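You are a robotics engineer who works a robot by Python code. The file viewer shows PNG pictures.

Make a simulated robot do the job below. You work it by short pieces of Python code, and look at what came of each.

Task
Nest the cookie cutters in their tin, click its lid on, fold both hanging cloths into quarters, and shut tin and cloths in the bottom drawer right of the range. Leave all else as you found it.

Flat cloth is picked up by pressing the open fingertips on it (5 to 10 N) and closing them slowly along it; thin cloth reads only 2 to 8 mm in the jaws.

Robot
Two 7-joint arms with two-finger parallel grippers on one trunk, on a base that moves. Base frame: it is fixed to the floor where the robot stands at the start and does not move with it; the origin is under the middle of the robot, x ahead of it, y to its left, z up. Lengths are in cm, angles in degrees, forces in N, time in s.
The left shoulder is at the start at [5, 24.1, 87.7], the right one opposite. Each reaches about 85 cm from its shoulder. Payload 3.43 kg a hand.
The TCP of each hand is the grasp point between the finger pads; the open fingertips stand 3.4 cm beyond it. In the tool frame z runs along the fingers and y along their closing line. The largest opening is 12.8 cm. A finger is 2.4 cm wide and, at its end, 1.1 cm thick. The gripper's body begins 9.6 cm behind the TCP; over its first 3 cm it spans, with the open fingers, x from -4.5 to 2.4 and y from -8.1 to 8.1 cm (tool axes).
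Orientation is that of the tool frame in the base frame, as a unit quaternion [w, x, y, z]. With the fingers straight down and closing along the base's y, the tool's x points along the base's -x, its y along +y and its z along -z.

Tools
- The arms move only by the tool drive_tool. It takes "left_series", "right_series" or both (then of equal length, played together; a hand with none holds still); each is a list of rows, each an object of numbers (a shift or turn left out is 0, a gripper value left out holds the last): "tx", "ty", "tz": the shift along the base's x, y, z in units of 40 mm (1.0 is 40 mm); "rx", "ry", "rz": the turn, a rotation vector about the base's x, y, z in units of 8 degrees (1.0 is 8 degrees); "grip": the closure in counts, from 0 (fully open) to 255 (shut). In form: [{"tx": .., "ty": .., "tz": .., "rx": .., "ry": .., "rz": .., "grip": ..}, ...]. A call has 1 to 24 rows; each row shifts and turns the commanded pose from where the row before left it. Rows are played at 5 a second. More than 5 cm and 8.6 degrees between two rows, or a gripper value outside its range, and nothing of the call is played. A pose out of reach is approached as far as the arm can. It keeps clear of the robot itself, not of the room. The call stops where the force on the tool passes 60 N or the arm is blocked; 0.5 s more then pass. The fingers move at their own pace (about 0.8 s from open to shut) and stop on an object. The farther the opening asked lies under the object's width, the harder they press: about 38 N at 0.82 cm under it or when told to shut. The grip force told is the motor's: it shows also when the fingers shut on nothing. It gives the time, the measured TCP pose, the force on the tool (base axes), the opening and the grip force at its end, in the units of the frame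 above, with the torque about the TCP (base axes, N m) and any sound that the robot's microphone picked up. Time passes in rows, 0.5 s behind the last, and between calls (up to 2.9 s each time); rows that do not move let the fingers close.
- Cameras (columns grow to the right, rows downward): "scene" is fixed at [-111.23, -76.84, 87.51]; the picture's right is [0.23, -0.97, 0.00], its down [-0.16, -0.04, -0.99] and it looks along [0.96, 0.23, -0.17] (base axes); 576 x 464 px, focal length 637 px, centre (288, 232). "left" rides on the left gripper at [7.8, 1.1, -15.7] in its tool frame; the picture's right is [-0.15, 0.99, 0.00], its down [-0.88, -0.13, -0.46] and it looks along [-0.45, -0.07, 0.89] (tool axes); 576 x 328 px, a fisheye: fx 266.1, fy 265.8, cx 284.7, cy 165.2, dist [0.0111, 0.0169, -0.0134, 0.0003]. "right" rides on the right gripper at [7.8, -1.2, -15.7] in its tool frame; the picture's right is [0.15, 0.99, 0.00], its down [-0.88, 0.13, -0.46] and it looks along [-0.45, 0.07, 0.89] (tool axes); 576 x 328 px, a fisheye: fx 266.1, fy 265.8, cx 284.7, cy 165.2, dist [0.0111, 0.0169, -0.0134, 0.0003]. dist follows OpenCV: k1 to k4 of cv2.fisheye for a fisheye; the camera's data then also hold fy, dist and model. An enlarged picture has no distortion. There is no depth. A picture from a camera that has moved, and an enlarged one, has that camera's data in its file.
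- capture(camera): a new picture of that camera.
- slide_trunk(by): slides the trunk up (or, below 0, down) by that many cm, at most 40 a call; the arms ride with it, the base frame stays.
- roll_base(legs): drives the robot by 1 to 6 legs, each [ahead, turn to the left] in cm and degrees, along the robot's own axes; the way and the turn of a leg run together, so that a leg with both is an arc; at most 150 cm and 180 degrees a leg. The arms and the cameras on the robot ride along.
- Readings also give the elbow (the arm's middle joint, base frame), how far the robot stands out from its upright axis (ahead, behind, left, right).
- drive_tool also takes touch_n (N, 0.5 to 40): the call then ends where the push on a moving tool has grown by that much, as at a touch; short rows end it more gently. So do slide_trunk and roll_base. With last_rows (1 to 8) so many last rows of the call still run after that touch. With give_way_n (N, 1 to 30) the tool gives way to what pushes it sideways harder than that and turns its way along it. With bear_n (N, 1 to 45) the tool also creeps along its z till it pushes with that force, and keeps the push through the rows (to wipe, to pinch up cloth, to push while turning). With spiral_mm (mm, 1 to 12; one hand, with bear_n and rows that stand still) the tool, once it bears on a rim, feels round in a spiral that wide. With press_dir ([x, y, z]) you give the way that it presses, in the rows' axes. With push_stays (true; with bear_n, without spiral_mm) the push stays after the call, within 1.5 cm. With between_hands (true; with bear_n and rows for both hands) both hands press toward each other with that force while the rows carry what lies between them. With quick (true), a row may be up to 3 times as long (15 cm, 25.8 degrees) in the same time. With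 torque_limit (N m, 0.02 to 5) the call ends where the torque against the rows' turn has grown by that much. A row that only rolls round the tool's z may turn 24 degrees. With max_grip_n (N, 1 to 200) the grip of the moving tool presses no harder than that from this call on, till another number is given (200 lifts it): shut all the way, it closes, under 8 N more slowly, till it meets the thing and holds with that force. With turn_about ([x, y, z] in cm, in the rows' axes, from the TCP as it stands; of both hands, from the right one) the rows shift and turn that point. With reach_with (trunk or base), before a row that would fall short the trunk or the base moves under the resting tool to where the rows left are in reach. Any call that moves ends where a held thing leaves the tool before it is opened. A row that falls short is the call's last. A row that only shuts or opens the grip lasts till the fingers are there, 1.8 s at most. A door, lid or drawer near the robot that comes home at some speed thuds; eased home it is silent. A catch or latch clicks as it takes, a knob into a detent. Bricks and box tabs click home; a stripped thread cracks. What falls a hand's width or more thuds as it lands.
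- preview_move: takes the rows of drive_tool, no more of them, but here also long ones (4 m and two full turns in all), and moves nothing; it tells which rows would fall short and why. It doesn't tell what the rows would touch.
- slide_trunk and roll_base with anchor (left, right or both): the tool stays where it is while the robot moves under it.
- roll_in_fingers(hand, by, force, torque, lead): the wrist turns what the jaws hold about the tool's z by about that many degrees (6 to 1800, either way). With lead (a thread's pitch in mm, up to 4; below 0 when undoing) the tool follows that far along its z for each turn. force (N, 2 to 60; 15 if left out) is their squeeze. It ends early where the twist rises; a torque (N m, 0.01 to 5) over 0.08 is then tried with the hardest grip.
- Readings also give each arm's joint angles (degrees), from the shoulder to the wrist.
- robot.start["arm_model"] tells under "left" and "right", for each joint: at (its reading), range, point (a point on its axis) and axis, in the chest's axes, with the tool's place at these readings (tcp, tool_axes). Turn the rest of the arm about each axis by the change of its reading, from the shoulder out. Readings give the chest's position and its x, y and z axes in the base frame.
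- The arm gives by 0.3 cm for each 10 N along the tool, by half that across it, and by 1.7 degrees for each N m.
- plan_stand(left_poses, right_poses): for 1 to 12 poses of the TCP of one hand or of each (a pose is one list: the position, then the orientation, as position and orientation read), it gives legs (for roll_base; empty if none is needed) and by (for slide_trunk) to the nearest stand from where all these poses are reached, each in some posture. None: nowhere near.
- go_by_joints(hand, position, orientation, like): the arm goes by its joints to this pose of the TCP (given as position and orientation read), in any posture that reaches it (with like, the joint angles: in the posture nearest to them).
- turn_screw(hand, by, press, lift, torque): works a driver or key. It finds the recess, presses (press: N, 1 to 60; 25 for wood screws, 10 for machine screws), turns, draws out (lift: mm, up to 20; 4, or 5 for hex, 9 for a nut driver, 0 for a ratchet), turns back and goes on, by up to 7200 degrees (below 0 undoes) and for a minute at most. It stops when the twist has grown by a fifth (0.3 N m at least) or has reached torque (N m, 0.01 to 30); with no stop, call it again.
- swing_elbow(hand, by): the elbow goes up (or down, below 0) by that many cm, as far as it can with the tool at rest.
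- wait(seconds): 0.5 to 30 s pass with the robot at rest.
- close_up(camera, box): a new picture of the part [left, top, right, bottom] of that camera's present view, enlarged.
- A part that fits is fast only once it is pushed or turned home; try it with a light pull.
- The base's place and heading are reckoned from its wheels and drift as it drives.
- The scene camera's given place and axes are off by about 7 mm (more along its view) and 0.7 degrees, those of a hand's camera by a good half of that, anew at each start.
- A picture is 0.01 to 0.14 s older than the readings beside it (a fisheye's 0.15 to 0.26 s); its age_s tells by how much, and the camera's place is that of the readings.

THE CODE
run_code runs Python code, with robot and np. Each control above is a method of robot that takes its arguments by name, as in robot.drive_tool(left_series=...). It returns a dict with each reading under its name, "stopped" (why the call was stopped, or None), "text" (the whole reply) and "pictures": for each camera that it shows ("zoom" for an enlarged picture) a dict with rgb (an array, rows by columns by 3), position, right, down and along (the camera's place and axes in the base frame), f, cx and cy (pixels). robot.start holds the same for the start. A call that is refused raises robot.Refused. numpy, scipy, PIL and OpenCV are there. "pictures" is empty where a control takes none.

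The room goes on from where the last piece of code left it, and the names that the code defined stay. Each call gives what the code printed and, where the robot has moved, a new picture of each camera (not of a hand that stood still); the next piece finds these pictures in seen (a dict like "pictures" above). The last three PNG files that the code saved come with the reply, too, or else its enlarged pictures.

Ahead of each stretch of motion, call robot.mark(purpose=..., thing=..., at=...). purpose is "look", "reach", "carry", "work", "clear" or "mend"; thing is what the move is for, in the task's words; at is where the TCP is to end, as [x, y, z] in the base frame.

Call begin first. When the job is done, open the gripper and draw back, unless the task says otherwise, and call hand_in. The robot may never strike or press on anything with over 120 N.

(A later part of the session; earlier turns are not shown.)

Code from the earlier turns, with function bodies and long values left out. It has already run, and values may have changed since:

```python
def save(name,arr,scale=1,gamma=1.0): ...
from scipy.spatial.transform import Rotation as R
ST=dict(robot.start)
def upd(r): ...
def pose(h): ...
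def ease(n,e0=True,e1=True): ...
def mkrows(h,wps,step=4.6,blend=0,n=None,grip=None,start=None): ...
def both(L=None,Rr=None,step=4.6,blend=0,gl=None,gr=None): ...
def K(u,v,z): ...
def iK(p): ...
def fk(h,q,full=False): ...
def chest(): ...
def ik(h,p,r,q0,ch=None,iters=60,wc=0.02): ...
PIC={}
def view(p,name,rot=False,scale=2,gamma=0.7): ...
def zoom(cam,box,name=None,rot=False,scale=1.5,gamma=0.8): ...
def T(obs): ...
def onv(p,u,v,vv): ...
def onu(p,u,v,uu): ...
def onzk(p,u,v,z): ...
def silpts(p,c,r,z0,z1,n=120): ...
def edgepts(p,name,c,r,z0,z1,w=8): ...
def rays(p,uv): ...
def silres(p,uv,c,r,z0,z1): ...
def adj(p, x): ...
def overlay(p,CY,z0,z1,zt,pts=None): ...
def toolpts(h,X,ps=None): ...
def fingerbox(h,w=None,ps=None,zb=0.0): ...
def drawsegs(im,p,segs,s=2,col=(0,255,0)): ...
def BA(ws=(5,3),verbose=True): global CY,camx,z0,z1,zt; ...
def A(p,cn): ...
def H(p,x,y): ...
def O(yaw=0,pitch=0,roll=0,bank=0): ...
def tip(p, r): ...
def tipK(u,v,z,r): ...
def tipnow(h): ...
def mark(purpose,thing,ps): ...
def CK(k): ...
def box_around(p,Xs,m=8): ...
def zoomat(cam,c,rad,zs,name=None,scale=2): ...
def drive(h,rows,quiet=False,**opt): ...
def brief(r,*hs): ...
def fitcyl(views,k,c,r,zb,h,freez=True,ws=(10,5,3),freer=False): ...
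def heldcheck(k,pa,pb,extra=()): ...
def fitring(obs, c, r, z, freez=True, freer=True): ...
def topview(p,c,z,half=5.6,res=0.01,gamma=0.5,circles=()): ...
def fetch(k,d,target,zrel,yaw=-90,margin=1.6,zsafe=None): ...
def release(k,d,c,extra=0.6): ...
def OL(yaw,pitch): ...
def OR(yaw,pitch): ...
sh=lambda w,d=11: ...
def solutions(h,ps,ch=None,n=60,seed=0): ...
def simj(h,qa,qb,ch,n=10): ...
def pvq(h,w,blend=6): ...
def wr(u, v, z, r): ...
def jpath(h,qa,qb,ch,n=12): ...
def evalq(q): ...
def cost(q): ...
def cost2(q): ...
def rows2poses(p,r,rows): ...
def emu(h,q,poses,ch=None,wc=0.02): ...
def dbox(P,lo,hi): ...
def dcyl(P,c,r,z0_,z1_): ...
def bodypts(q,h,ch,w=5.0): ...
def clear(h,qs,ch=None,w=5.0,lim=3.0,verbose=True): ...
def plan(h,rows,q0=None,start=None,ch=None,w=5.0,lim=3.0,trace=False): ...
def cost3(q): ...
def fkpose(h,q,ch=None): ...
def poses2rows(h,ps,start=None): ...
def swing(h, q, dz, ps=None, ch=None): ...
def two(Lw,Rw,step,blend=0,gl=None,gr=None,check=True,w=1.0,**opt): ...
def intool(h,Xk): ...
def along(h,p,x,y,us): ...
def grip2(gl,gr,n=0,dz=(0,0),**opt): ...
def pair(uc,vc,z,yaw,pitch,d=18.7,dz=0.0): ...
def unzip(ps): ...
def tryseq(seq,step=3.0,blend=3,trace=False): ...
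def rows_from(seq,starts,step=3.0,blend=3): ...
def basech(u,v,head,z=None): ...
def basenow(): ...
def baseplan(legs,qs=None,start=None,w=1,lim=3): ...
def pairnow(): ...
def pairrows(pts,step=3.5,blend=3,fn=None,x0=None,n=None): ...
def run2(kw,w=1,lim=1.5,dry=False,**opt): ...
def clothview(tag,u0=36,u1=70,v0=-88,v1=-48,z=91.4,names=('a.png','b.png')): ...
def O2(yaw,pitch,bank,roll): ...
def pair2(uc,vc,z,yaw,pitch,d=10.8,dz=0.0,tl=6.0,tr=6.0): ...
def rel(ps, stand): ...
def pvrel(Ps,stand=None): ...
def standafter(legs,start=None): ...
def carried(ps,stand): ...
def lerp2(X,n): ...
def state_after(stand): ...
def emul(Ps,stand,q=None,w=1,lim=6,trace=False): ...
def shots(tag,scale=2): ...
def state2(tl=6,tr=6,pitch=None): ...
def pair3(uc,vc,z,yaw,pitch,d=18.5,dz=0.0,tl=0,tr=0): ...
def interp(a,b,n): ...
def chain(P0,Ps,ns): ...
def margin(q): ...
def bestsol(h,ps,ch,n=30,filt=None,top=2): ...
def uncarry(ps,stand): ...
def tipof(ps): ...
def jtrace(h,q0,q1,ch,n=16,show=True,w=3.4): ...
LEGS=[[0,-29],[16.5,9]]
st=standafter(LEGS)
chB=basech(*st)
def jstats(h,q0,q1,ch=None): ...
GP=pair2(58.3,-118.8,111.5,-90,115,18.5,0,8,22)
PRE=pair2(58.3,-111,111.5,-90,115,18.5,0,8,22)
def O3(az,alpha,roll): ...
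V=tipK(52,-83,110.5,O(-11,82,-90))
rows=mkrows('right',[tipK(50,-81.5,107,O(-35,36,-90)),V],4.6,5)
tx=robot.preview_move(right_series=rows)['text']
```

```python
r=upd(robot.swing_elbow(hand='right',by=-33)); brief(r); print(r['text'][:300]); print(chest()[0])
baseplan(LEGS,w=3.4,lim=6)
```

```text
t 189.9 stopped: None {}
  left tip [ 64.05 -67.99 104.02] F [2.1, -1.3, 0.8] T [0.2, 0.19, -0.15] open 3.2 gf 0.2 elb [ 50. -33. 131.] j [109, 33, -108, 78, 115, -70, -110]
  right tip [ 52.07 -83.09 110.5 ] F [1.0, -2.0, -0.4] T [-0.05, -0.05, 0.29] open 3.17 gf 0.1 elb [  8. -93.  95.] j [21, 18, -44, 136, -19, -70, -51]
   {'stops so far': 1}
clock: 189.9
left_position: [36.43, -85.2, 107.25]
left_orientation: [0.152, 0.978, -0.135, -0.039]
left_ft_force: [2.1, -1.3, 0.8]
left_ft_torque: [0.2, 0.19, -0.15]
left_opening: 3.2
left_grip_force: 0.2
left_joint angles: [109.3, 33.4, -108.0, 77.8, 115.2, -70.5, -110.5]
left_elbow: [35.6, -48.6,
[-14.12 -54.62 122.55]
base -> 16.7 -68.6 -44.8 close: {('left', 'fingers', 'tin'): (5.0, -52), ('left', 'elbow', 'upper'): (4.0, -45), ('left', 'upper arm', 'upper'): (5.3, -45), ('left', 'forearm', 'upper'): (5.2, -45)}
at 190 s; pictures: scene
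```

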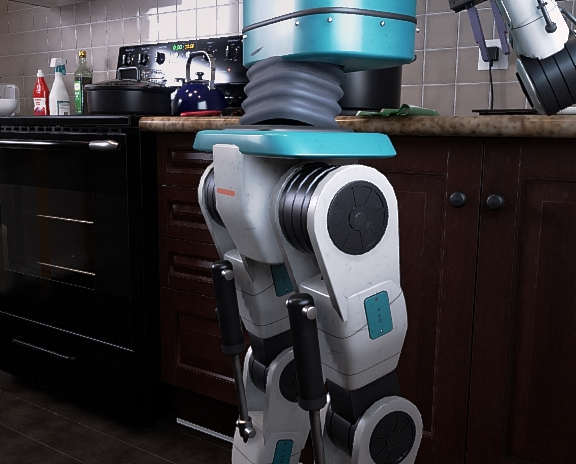

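```python
r=upd(robot.roll_base(legs=LEGS)); brief(r); print(np.round(basenow(),1))
shots('b1')
```

```text
t 193.3 stopped: None {}
  left tip [ 67.41 -99.23 104.04] F [-0.5, -2.0, 0.9] T [0.42, -0.12, -0.03] open 3.2 gf 0.1 elb [ 66. -62. 131.] j [109, 33, -108, 78, 115, -71, -111]
  right tip [  51.05 -109.34  110.51] F [-0.6, -2.1, -0.3] T [-0.02, -0.16, 0.28] open 3.17 gf 0.1 elb [   6. -104.   95.] j [21, 18, -44, 136, -19, -70, -50]
   {'stops so far': 1}
[ 16.7 -68.5 -44.4]
at 193 s; pictures: scene, right, left, a.png, b.png
```

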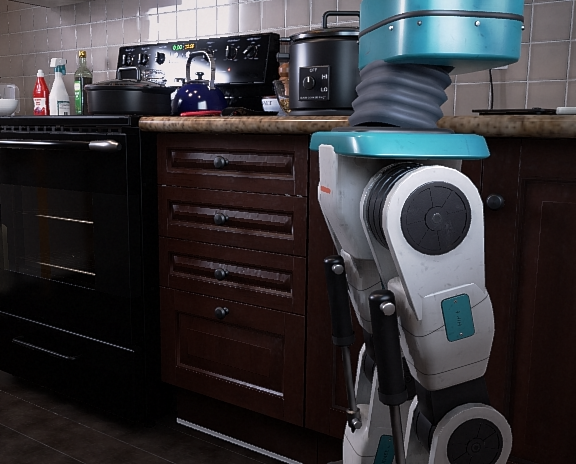

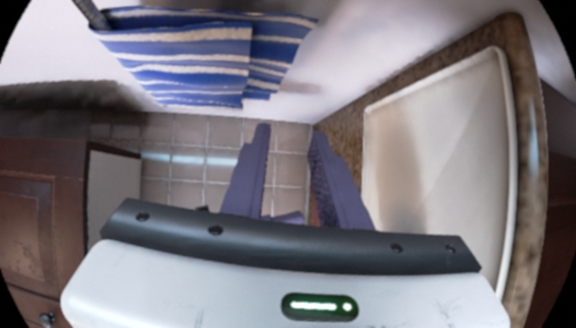

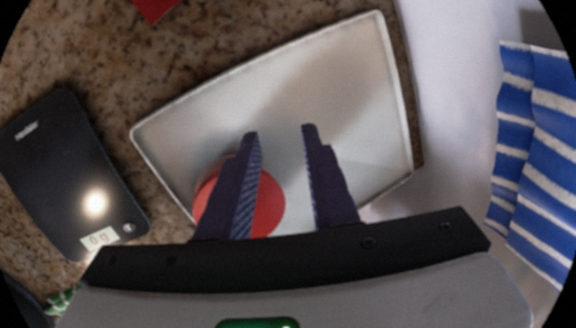

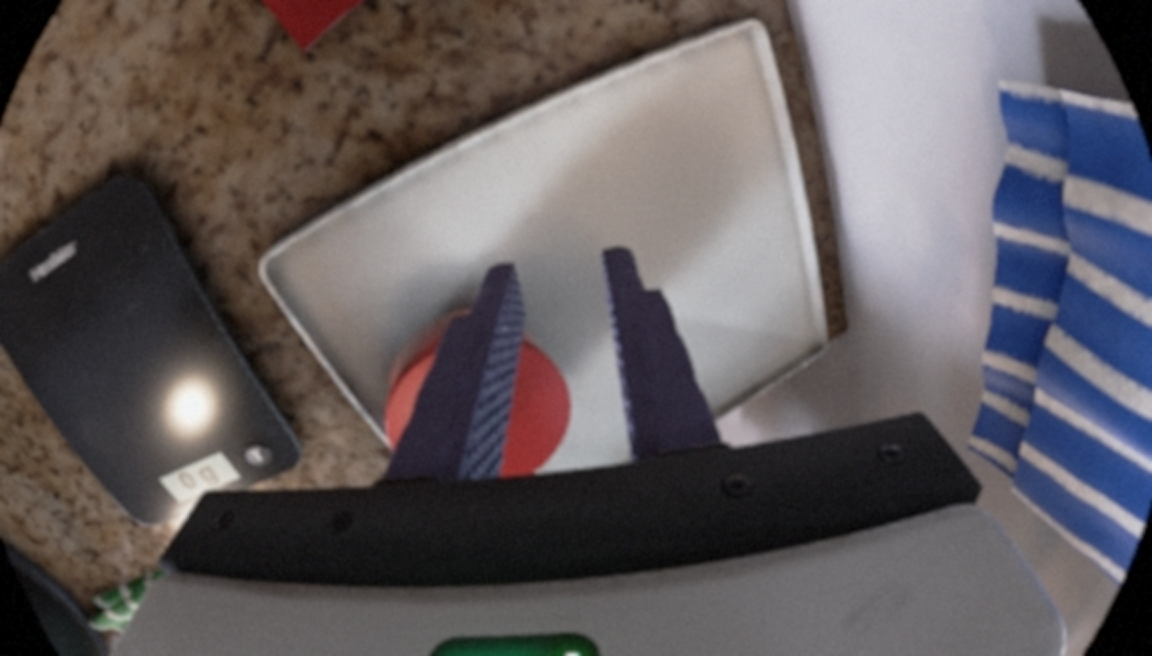

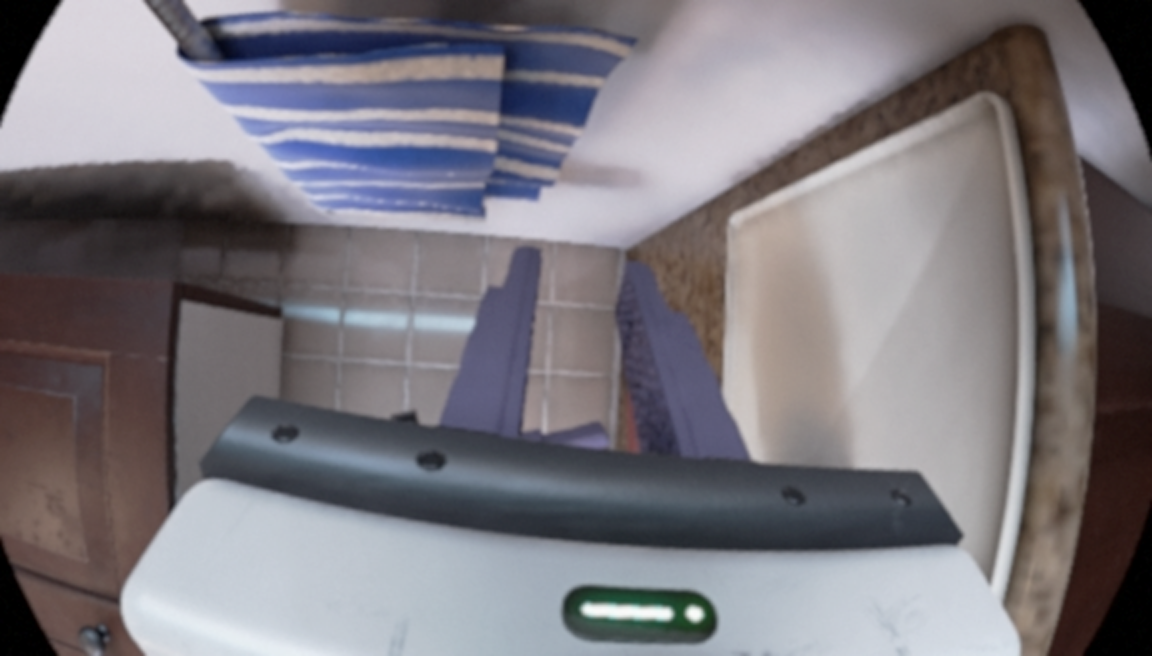

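```python
zL=zoom('left',[470,30,576,260]); PIC['b1L']=zL; view(zL,'a.png',False,2,0.8); print(zL['rgb'].shape)
zR=zoom('right',[225,5,335,120]); PIC['b1R']=zR; view(zR,'b.png',False,2,0.8); print(zR['rgb'].shape)
zS=zoom('scene',[140,230,340,464]); PIC['b1S']=zS; view(zS,'c.png',False,2,0.6)
```

```text
(576, 576, 3)
(576, 576, 3)
at 193 s; pictures: a.png, b.png, c.png
```

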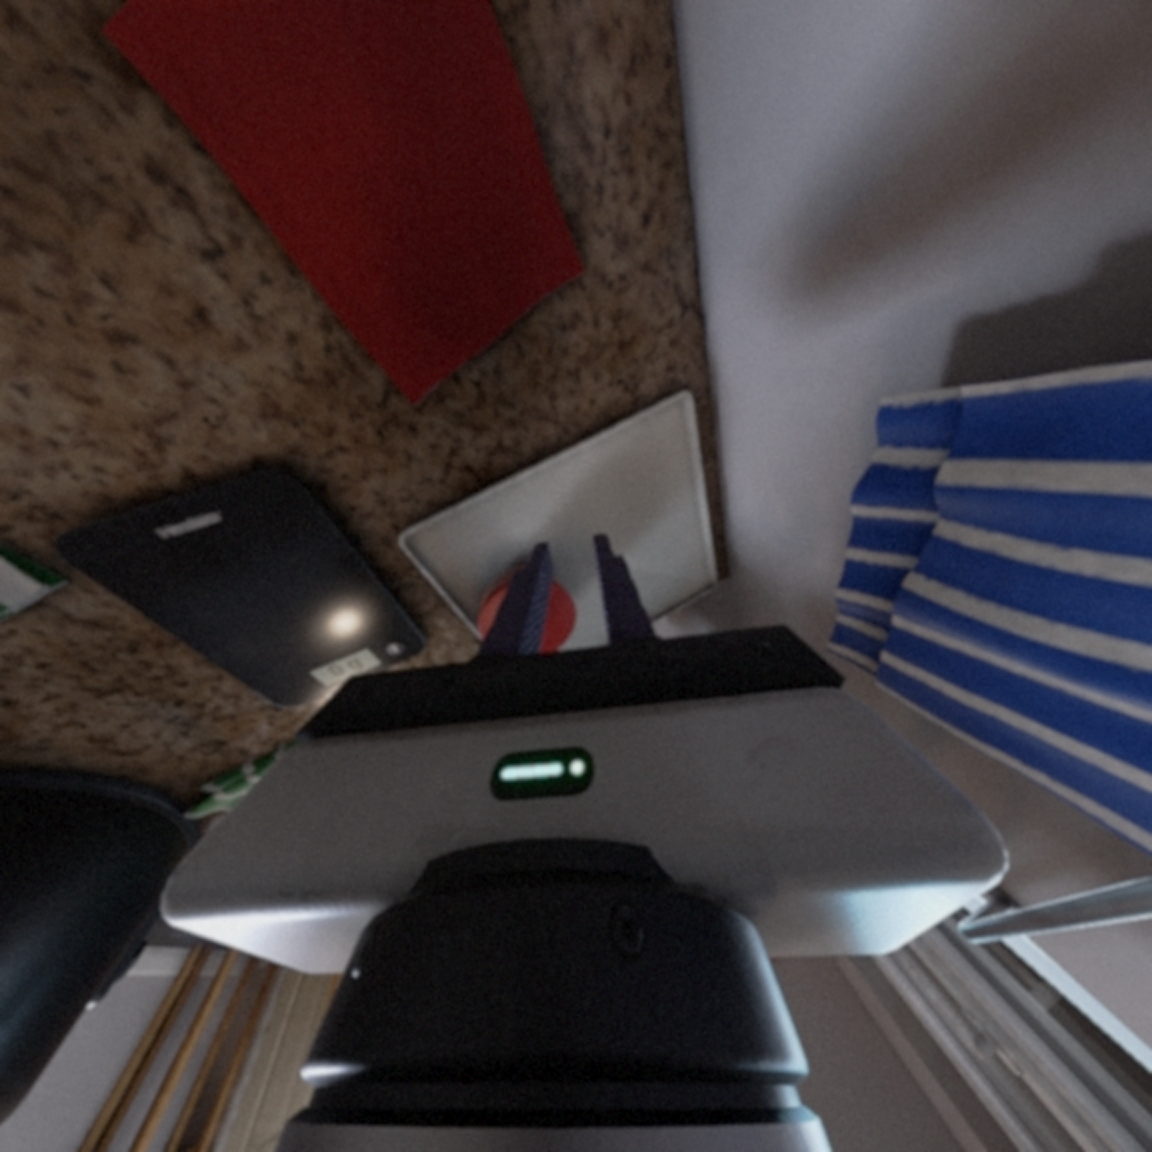

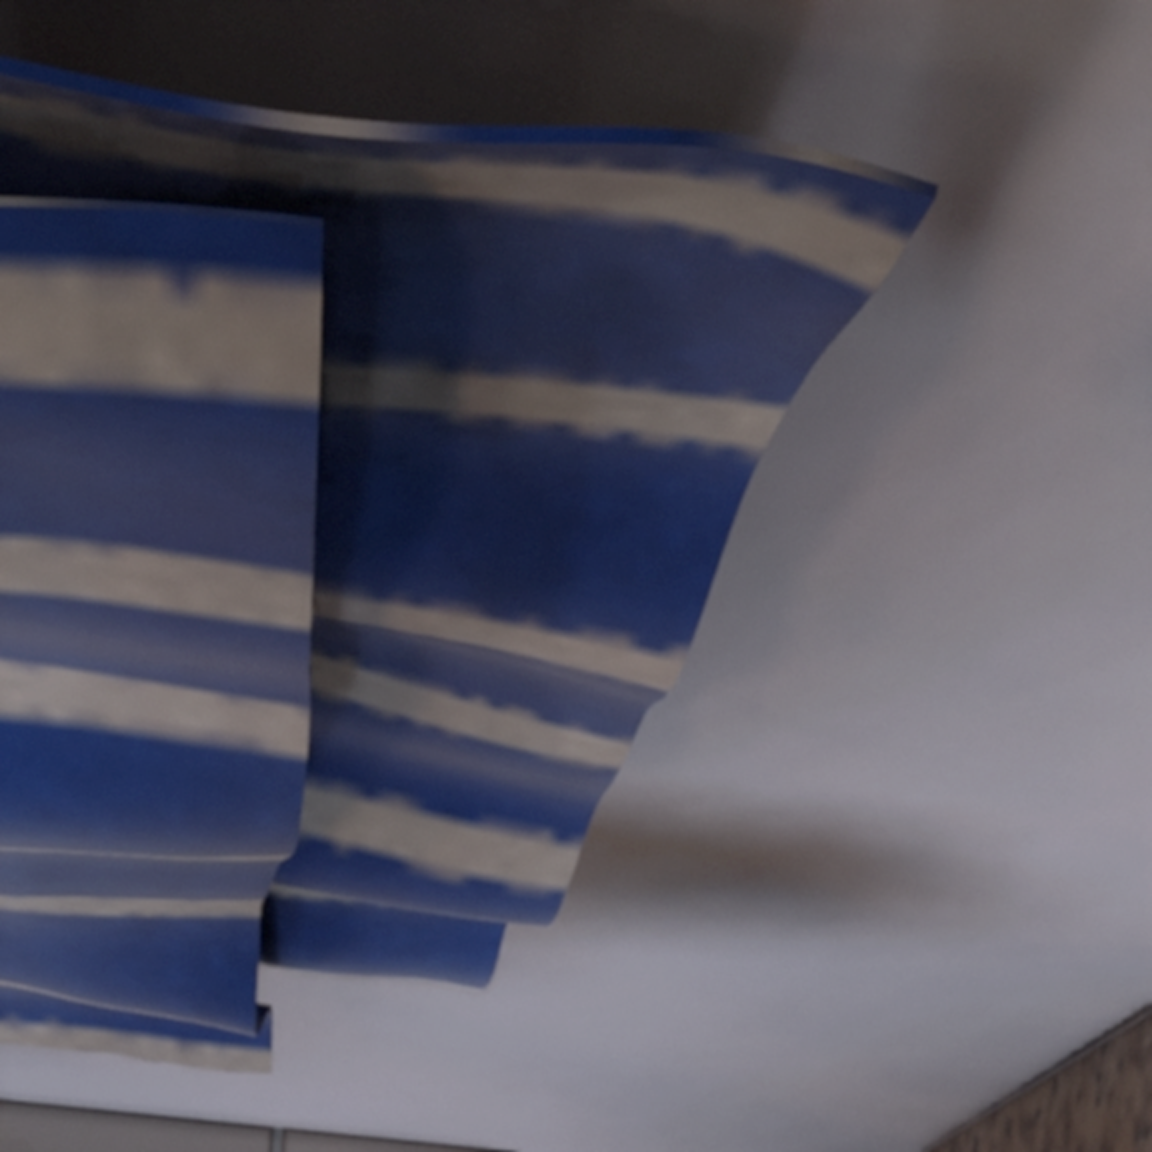

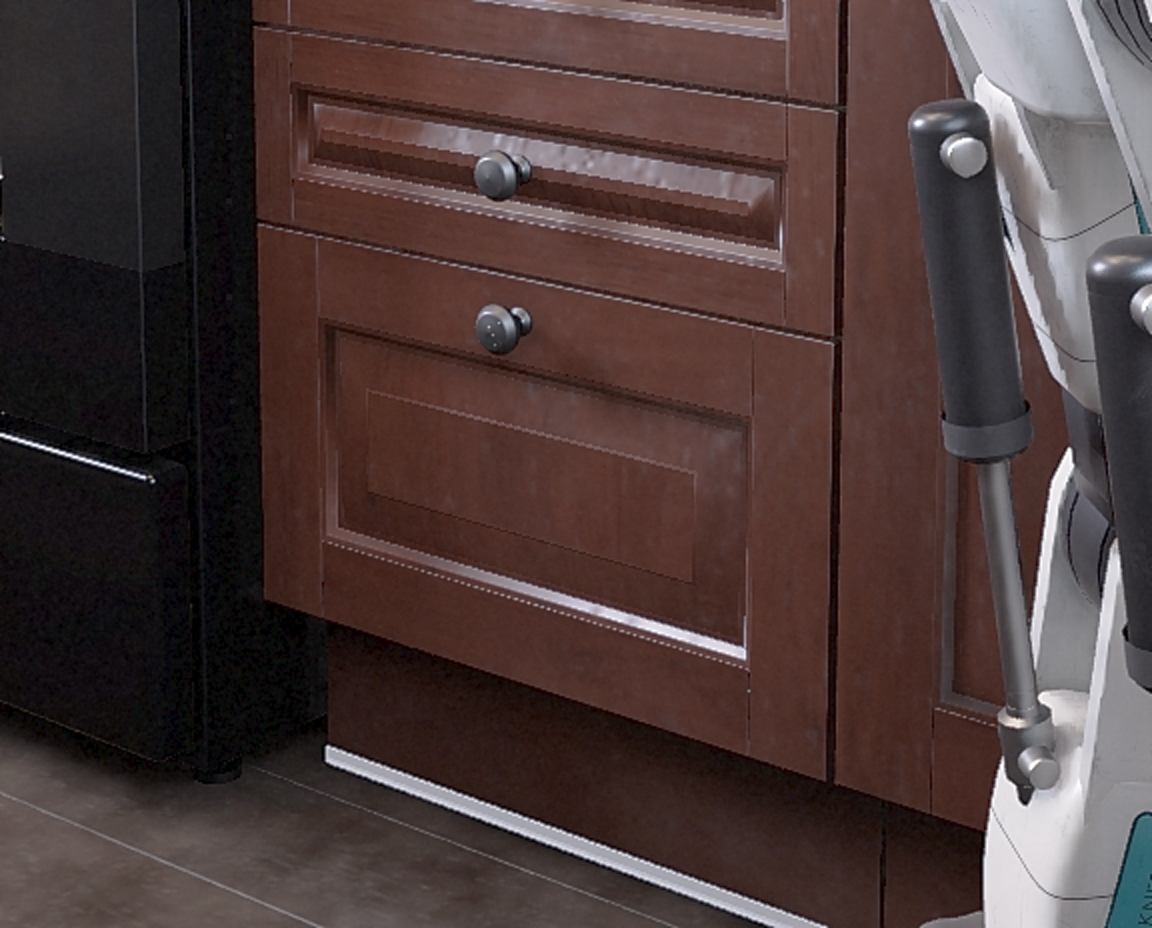

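```python
a=A(PIC['b1L'],'L'); b=A(PIC['b1R'],'R'); aL=A(PIC['b1Lf'],'L'); aR=A(PIC['b1Rf'],'R')
save('a.png',np.ascontiguousarray(PIC['b1L']['rgb'][180:360,390:520]),6,0.7)
Lpts={'nc':(829,646),'s1':(832,641),'s2':(837,618),'s3':(838,593),'s4':(846,552),'s5':(852,512),'s6':(875,457),'s7':(882,403)}
Rpts={'nc':(937,187),'r1':(893,263),'r2':(775,428),'r3':(680,670),'r4':(626,753),'r5':(572,865),'r6':(530,920),'r7':(490,985)}
for k,pl_ in Lpts.items():
    out=[]
    for k2,pr_ in Rpts.items():
        X,e=T([H(a,*pl_),H(b,*pr_)]); out.append((round(float(np.mean(e)),2),k2,X.round(1).tolist()))
    print(k,sorted(out)[:2],'on v=-118:',onv(*H(a,*pl_),-118).round(1))
print('front near corner',T([H(a,878,678),H(b,323,218)]),'front far',T([H(a,961,387),H(b,271,1070)]))
print('tin',onzk(*H(aL,570,405),96.6).round(1),onzk(*H(aL,385,410),96.6).round(1),'tray corners',[onzk(*H(aL,x,y),93).round(1) for x,y in((262,268),(762,20),(828,345))])
```

```text
nc [(0.05, 'r2', [48.6, -116.9, 110.5]), (0.11, 'nc', [46.9, -118.1, 109.7])] on v=-118: [  47.1 -118.   109.9]
s1 [(0.1, 'r2', [49.1, -117.2, 110.4]), (0.16, 'nc', [47.3, -118.5, 109.6])] on v=-118: [  48.  -118.   110.1]
s2 [(0.04, 'r2', [51.0, -118.3, 109.9]), (0.1, 'nc', [49.2, -119.8, 109.0])] on v=-118: [  51.4 -118.   110.2]
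s3 [(0.1, 'r1', [51.7, -120.6, 108.5]), (0.1, 'r4', [55.6, -116.8, 110.5])] on v=-118: [  54.4 -118.   109.9]
s4 [(0.03, 'r3', [58.0, -119.0, 109.4]), (0.03, 'r4', [58.7, -118.1, 109.9])] on v=-118: [  58.9 -118.   110. ]
s5 [(0.01, 'r6', [63.0, -117.1, 110.5]), (0.02, 'r7', [63.5, -116.3, 111.0])] on v=-118: [  62.4 -118.   110. ]
s6 [(0.14, 'r1', [61.8, -127.6, 105.6]), (0.14, 'r4', [65.0, -120.9, 108.9])] on v=-118: [  66.4 -118.   110.7]
s7 [(0.03, 'r3', [67.6, -123.5, 107.5]), (0.03, 'r4', [68.1, -122.1, 108.3])] on v=-118: [  69.4 -118.   110.5]
front near corner (array([  47.58, -117.34,  114.33]), [0.14, 0.14]) front far (array([  70.32, -116.32,  114.07]), [0.0, 0.0])
tin [ 56.2 -97.3  96.6] [ 62.2 -88.   96.6] tray corners [array([ 72.1, -85.8,  93. ]), array([  72. , -119.7,   93. ]), array([  44.5, -119.4,   93. ])]
at 193 s; pictures: a.png
```

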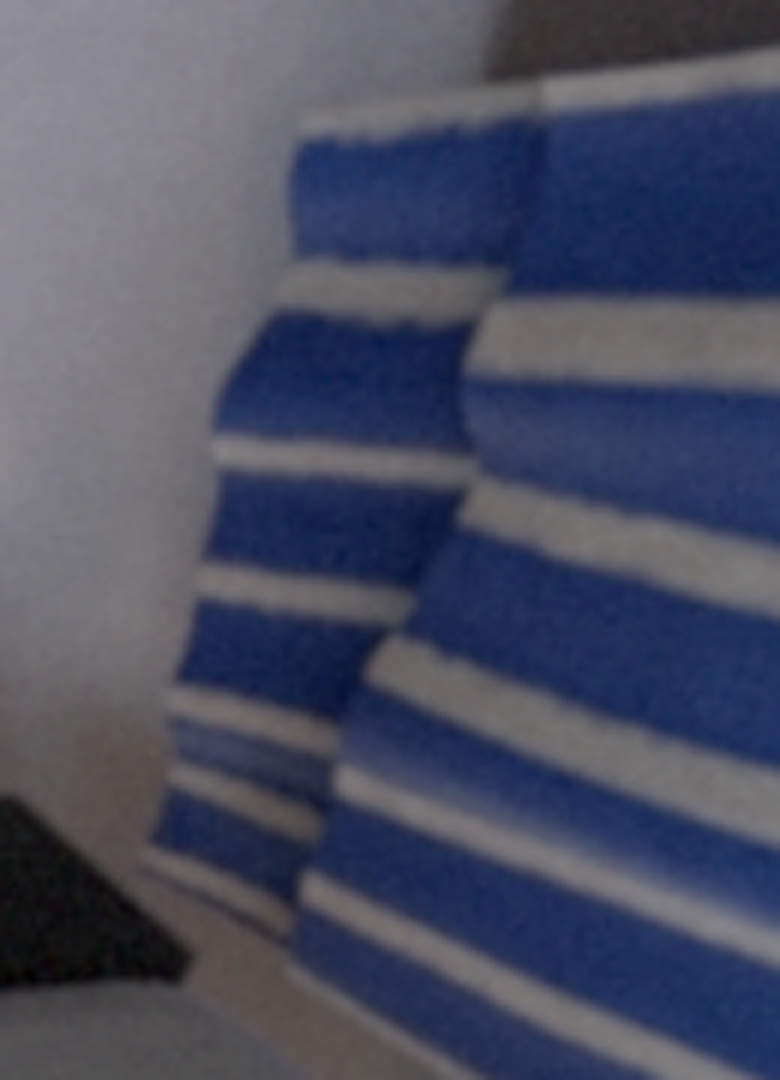

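```python
def gp(vl,vr,z,pt=114,ul=66.7,ur=49.5,tl=12,tr=20): return tipK(ul,vl,z,O2(-90,pt,-tl,90)),tipK(ur,vr,z,O2(-90,pt,tr,-90))
PRE=gp(-113,-113,111.5,112); GP=gp(-120.3,-119.4,110.85)
qLpre,e1,e2,pts=ik('left',*PRE[0],[88,32,-124,68,80,60,-80],wc=0.003); print(qLpre.round(0),iK(pts[3]).round(0))
n=20; tt=ease(n)[1:]; q0=np.array(ST['left_joint angles'])
Lp_=[]
off=pose('left')[0]-fkpose('left',q0)[0]
for t in tt:
    p,rr=fkpose('left',q0+(qLpre-q0)*t); Lp_.append((p+off*(1-t)+K(0,3.0,1.5)*np.sin(np.pi*t),rr))
from scipy.spatial.transform import Slerp
pr0=pose('right'); sl=Slerp([0,1],R.concatenate([pr0[1],PRE[1][1]])); t0_=pr0[0]+pr0[1].apply([0,0,3.4]); t1_=PRE[1][0]+PRE[1][1].apply([0,0,3.4])
Rp_=[tip(t0_+(t1_-t0_)*t+K(0,0,1.5)*np.sin(np.pi*t),sl(min(t,1))) for t in tt]
kw=dict(left_series=poses2rows('left',Lp_),right_series=poses2rows('right',Rp_))
print([tipof(p).round(0).tolist() for p in Lp_[::3]])
qL,_=plan('left',kw['left_series'],w=3.2,lim=4); qR,_=plan('right',kw['right_series'],w=3.2,lim=4)
print(robot.preview_move(left_series=poses2rows('left',Lp_+[GP[0]]),right_series=poses2rows('right',Rp_+[GP[1]]))['text'][:400])
emul(chain(PRE,[GP],[4]),basenow(),{'left':qL,'right':qR},w=3.4,lim=4)
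```

```text
[  82.   30. -119.   67.   73.   58.  -73.] [ 66. -64. 118.]
[[68.0, -100.0, 104.0], [72.0, -105.0, 103.0], [75.0, -110.0, 104.0], [76.0, -113.0, 106.0], [75.0, -115.0, 108.0], [72.0, -115.0, 110.0], [67.0, -113.0, 111.0]]
left 20 rows; max err 0.0 0.0 end q [  73.   33. -101.   67.   57.   50.  -69.] elbow [ 66. -62. 114.]
   left close: {}
right 20 rows; max err 0.0 0.0 end q [ 21.   2. -57. 100. -88. -80. -25.] elbow [ 12. -98.  94.]
   right close: {}
every row is in reach
   left max err 0.0 0.0 end q [  71.   14. -101.   40.   55.   56.  -60.] elbow [ 62. -71. 112.]
      {('forearm', 'tin'): (3.7, 3), ('fingers', 'wall'): (1.6, 3)}
   right max err 0.0 0.0 end q [ 24.   9. -53.  97. -85. -75. -18.] elbow [  11. -101.   95.]
      {('fingers', 'wall'): (2.4, 3)}
at 193 s; pictures: scene
```

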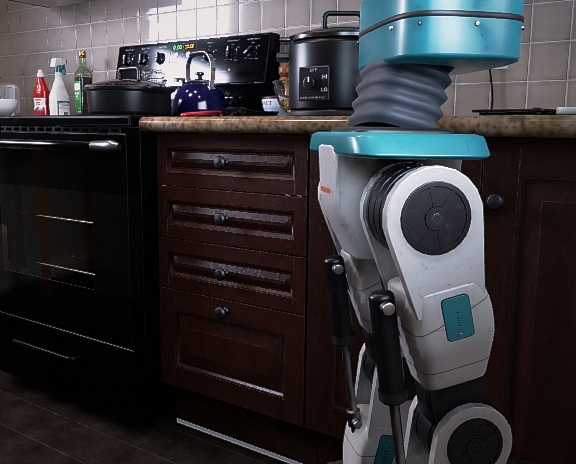

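```python
mark('reach','blue cloth',GP[1])
r=run2(kw,w=3.2,lim=4)
zL=zoomat('left',K(66.5,-117,111.5),4.5,[108,115],'a.png',2); zR=zoomat('right',K(49.5,-117,111.5),4.5,[108,115],'b.png',2); PIC['b2L']=zL; PIC['b2R']=zR
for cam,cn in(('left','L'),('right','R')): PIC['b2'+cn+'f']=robot.capture(camera=cam)['pictures'][cam]
```

```text
left 20 rows; max err 0.0 0.0 end q [  73.   33. -101.   67.   57.   50.  -69.] elbow [ 66. -62. 114.]
   left close: {}
right 20 rows; max err 0.0 0.0 end q [ 21.   2. -57. 100. -88. -80. -25.] elbow [ 12. -98.  94.]
   right close: {}
  -> every row is in reach
t 197.7 stopped: None {}
  left tip [  66.72 -113.05  111.44] F [-0.1, -0.4, 0.2] T [-0.01, -0.09, -0.13] open 3.2 gf 0.0 elb [ 66. -62. 114.] j [71, 33, -98, 67, 55, 49, -68]
  right tip [  49.61 -113.06  111.47] F [-2.0, -3.6, -0.4] T [-0.59, 0.27, 0.38] open 3.17 gf 0.0 elb [ 13. -98.  94.] j [22, 2, -58, 100, -88, -80, -24]
   {'stops so far': 1}
at 198 s; pictures: scene, right, left, a.png, b.png
```

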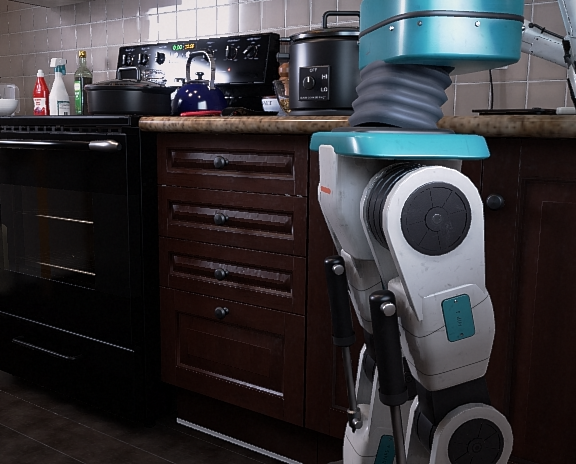

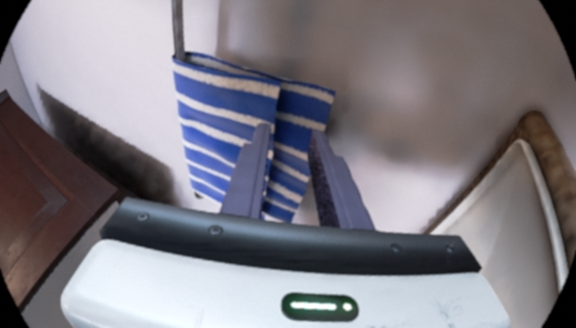

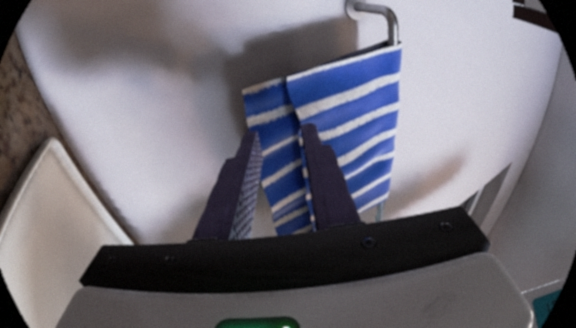

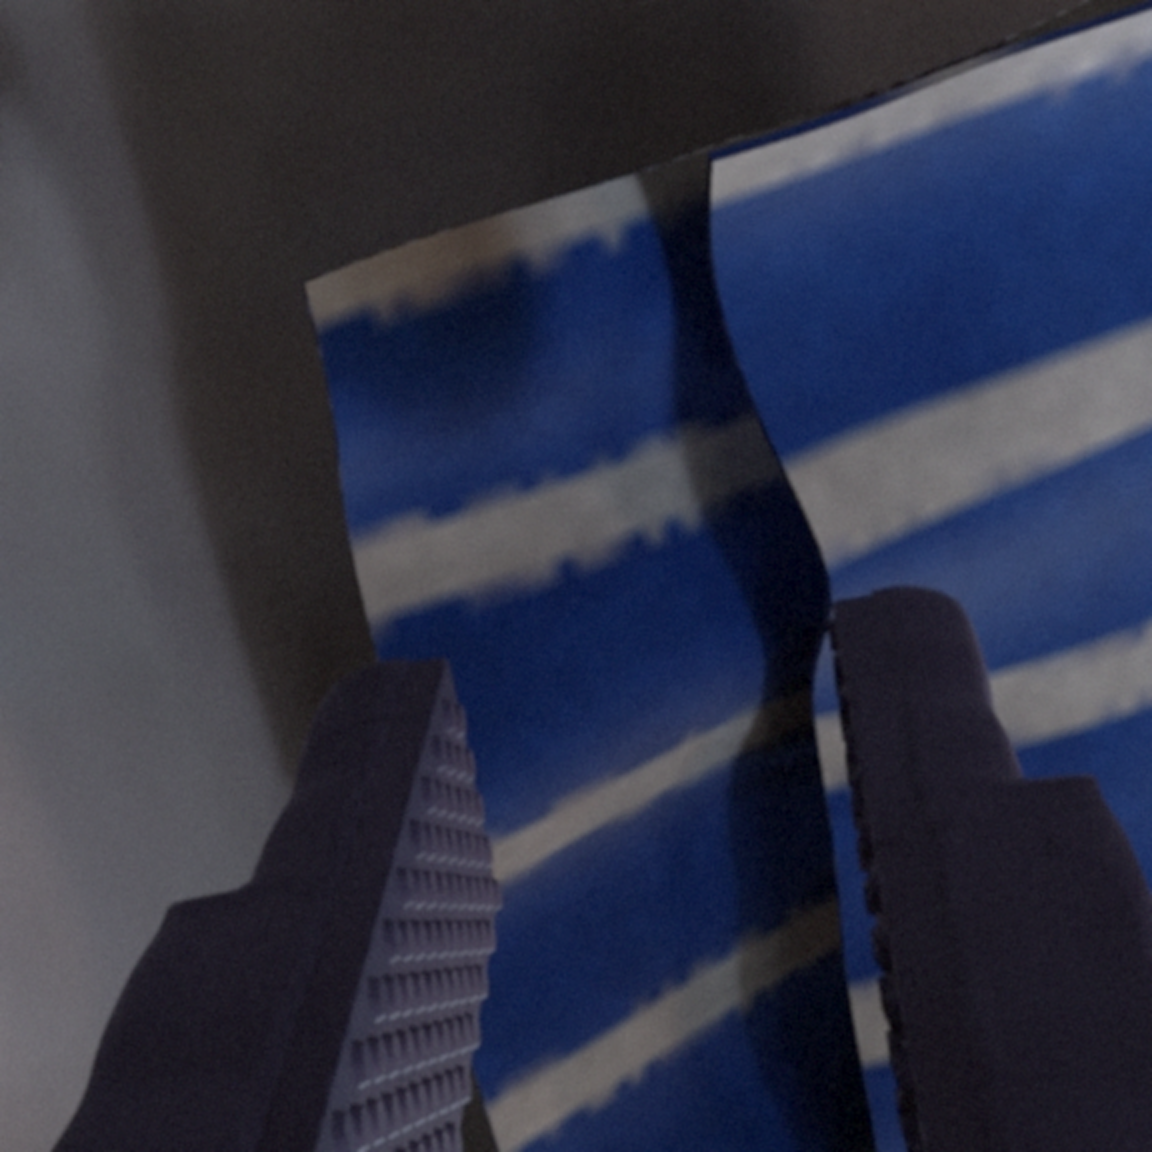

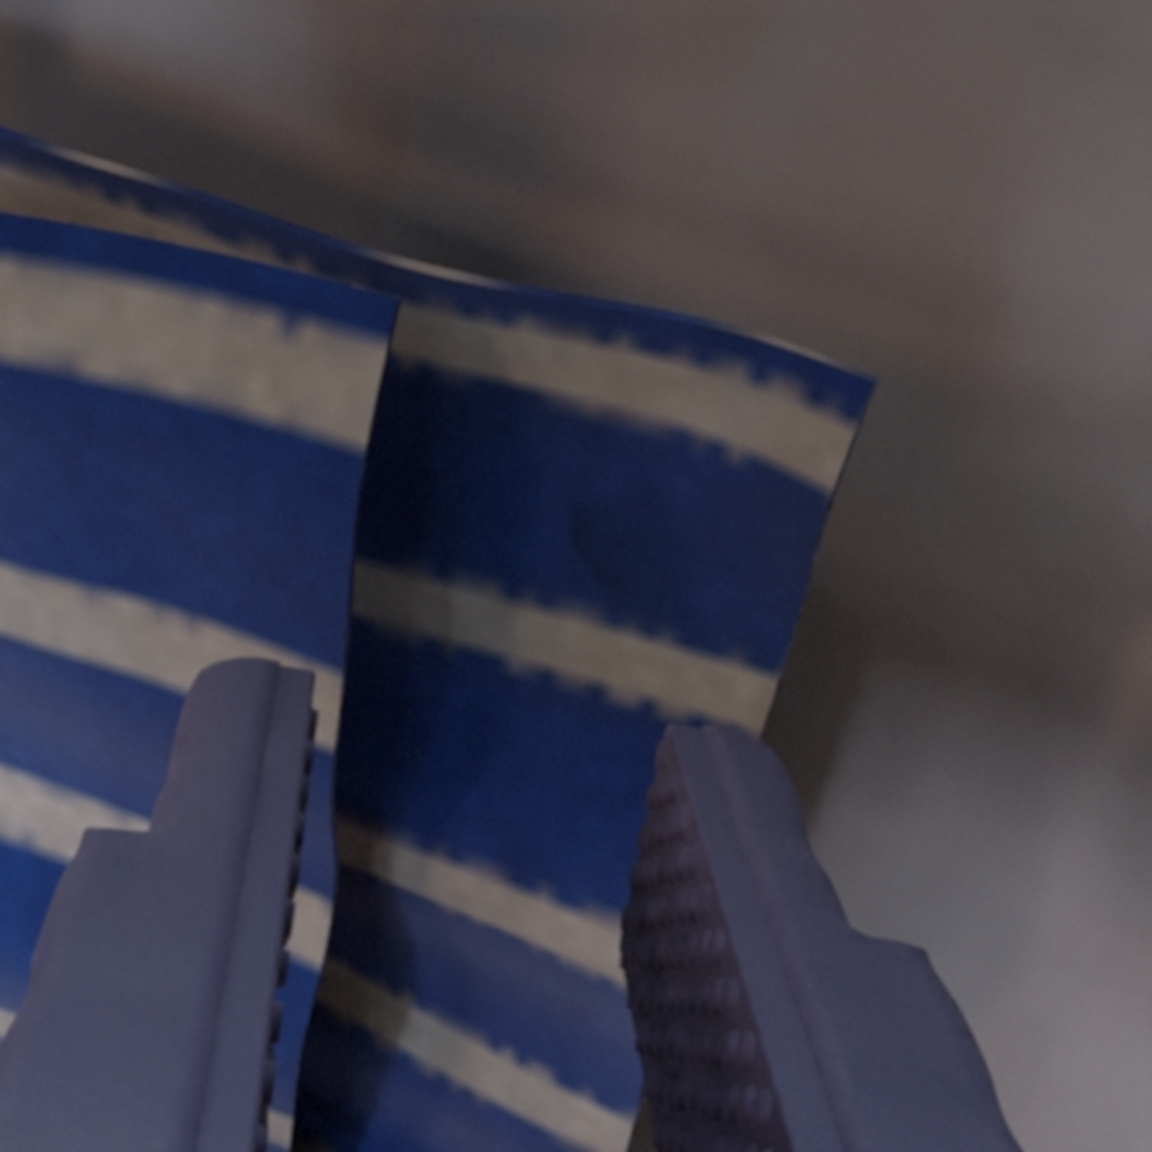

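```python
a2=A(PIC['b2L'],'L'); b2=A(PIC['b2R'],'R')
print('far corner',T([H(a2,306,285),H(a,882,399)]),'s6',T([H(a2,361,583),H(a,875,457)]))
print('near corner',T([H(b2,876,380),H(b,937,187),H(a,829,646)]),'r1',T([H(b2,843,460),H(b,893,263)]),'r2',T([H(b2,772,706),H(b,775,428)]),T([H(b2,772,706),H(a,837,618)]))
print('front far',T([H(a2,712,155),H(a,961,387),H(b,271,1070)]),'front near',T([H(b2,400,300),H(b,323,218),H(a,878,678)]))
```

```text
far corner (array([  69.59, -118.22,  110.37]), [0.02, 0.02]) s6 (array([  66.02, -118.85,  110.22]), [0.05, 0.05])
near corner (array([  46.84, -118.12,  109.74]), [0.02, 0.11, 0.1]) r1 (array([  47.63, -117.9 ,  109.77]), [0.02, 0.02]) r2 (array([  51.3 , -118.52,  109.81]), [0.01, 0.01]) (array([  51.09, -118.31,  109.88]), [0.12, 0.12])
front far (array([  70.32, -116.35,  114.03]), [0.07, 0.03, 0.05]) front near (array([  47.45, -117.32,  114.41]), [0.2, 0.06, 0.24])
at 198 s; pictures: none, as the robot has not moved
```

```python
def gL(u,v,z,pt=114): return tipK(u,v,z,O2(-90,pt,-12,90))
def gR(u,v,z,pt=114): return tipK(u,v,z,O2(-90,pt,20,-90))
kw=both([gL(67,-116,111.05),gL(67,-120.05,111.05),gL(67,-120.25,112.35)],[gR(49.4,-115.5,110.55),gR(49.4,-119.55,110.55),gR(49.4,-119.75,111.85)],step=1.3,blend=0.4)
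print(len(kw['left_series']))
r=run2(kw,w=3.2,lim=2.5)
zL=zoomat('left',K(67,-118.5,112),4,[109,115],'a.png',2); zR=zoomat('right',K(49.4,-118.5,111.5),4,[108.5,114.5],'b.png',2)
```

```text
9
left 9 rows; max err 0.0 0.0 end q [ 72.  16. -98.  43.  53.  54. -60.] elbow [ 62. -70. 113.]
   left close: {('fingers', 'wall'): (1.7, 8)}
right 9 rows; max err 0.0 0.0 end q [ 25.   9. -52.  98. -84. -75. -20.] elbow [  11. -102.   95.]
   right close: {('fingers', 'wall'): (2.1, 8)}
  -> every row is in reach
t 199.8 stopped: None {}
  left tip [  66.99 -120.25  112.39] F [0.2, -3.3, -0.8] T [-0.26, 0.08, -0.45] open 3.2 gf 0.1 elb [ 62. -70. 113.] j [73, 16, -100, 42, 55, 55, -60]
  right tip [  49.4  -119.72  111.85] F [-2.0, -3.5, -0.8] T [-0.62, 0.16, 0.33] open 3.17 gf 0.0 elb [  11. -101.   95.] j [25, 9, -52, 99, -83, -74, -20]
   {'stops so far': 1}
at 200 s; pictures: scene, right, left, a.png, b.png
```

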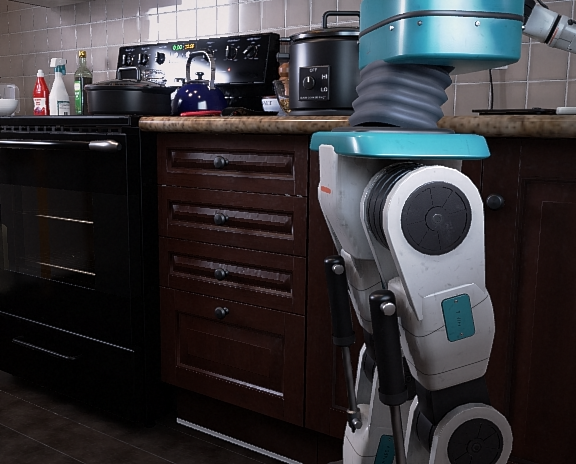

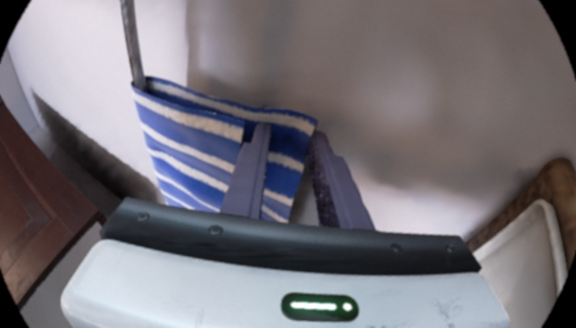

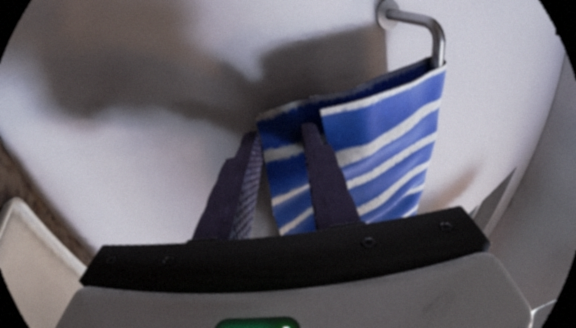

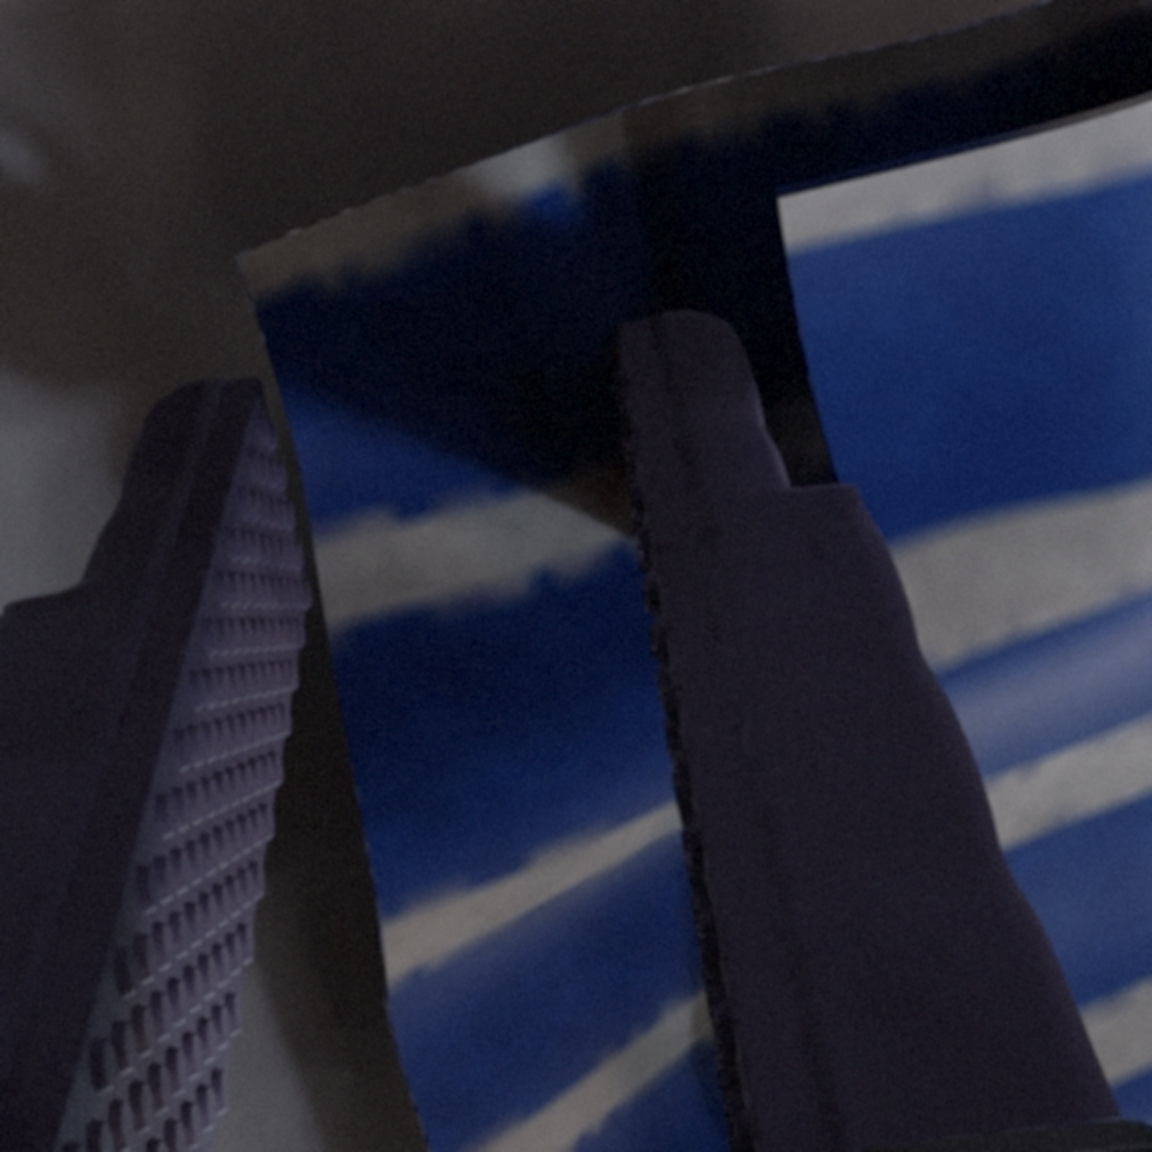

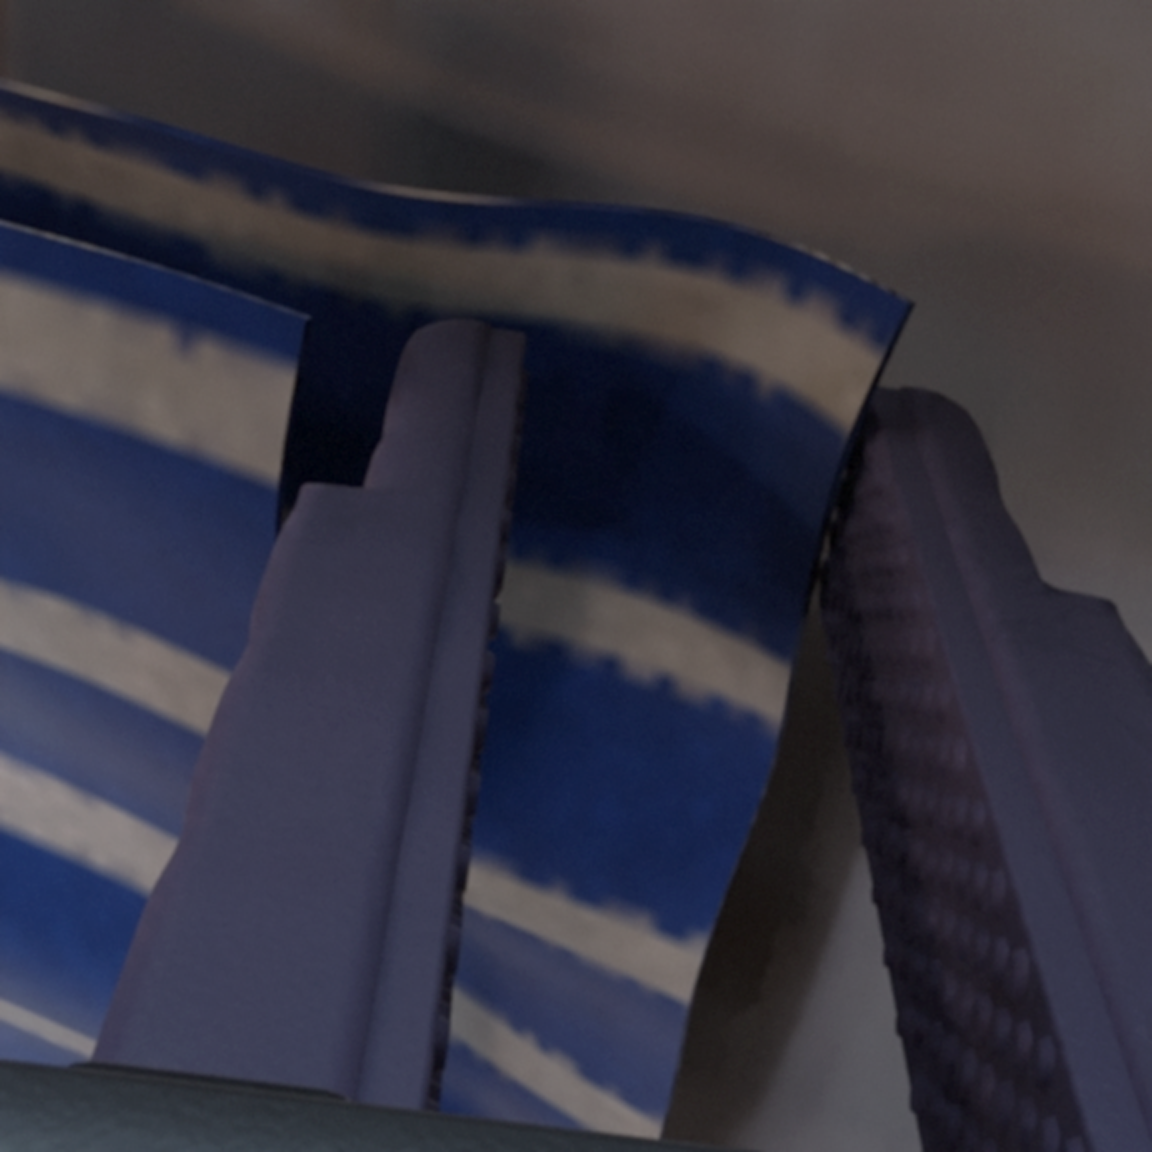

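```python
a3=A(zL,'L'); b3=A(zR,'R')
for nm,p,px,u,z in(('far corner',a3,(238,258),69.59,110.37),('s6',a3,(321,588),66.02,110.22),('near corner',b3,(913,303),46.84,109.74),('r1',b3,(863,400),47.63,109.77),('r2',b3,(785,697),51.2,109.83)):
    print(nm,onu(*H(p,*px),u).round(2),onzk(*H(p,*px),z).round(2))
for h in('left','right'):
    w_=ST[h+'_opening']/2
    print(h,[iK(toolpts(h,[x,y,3.4])).round(2).tolist() for y in(-w_,w_) for x in(-1.2,1.2)])
```

```text
far corner [  69.59 -120.57  110.81] [  70.53 -118.79  110.37]
s6 [  66.02 -120.41  110.75] [  67.64 -118.26  110.22]
near corner [  46.84 -120.19  110.09] [  45.64 -118.58  109.74]
r1 [  47.63 -119.64  110.16] [  46.23 -117.93  109.77]
r2 [  51.2  -119.21  110.01] [  50.35 -118.43  109.83]
left [[65.82, -120.67, 110.83], [68.17, -121.13, 111.04], [65.82, -119.37, 113.75], [68.16, -119.83, 113.96]]
right [[50.52, -118.71, 113.13], [48.27, -119.47, 113.47], [50.52, -119.98, 110.23], [48.27, -120.74, 110.57]]
at 200 s; pictures: none, as the robot has not moved
```

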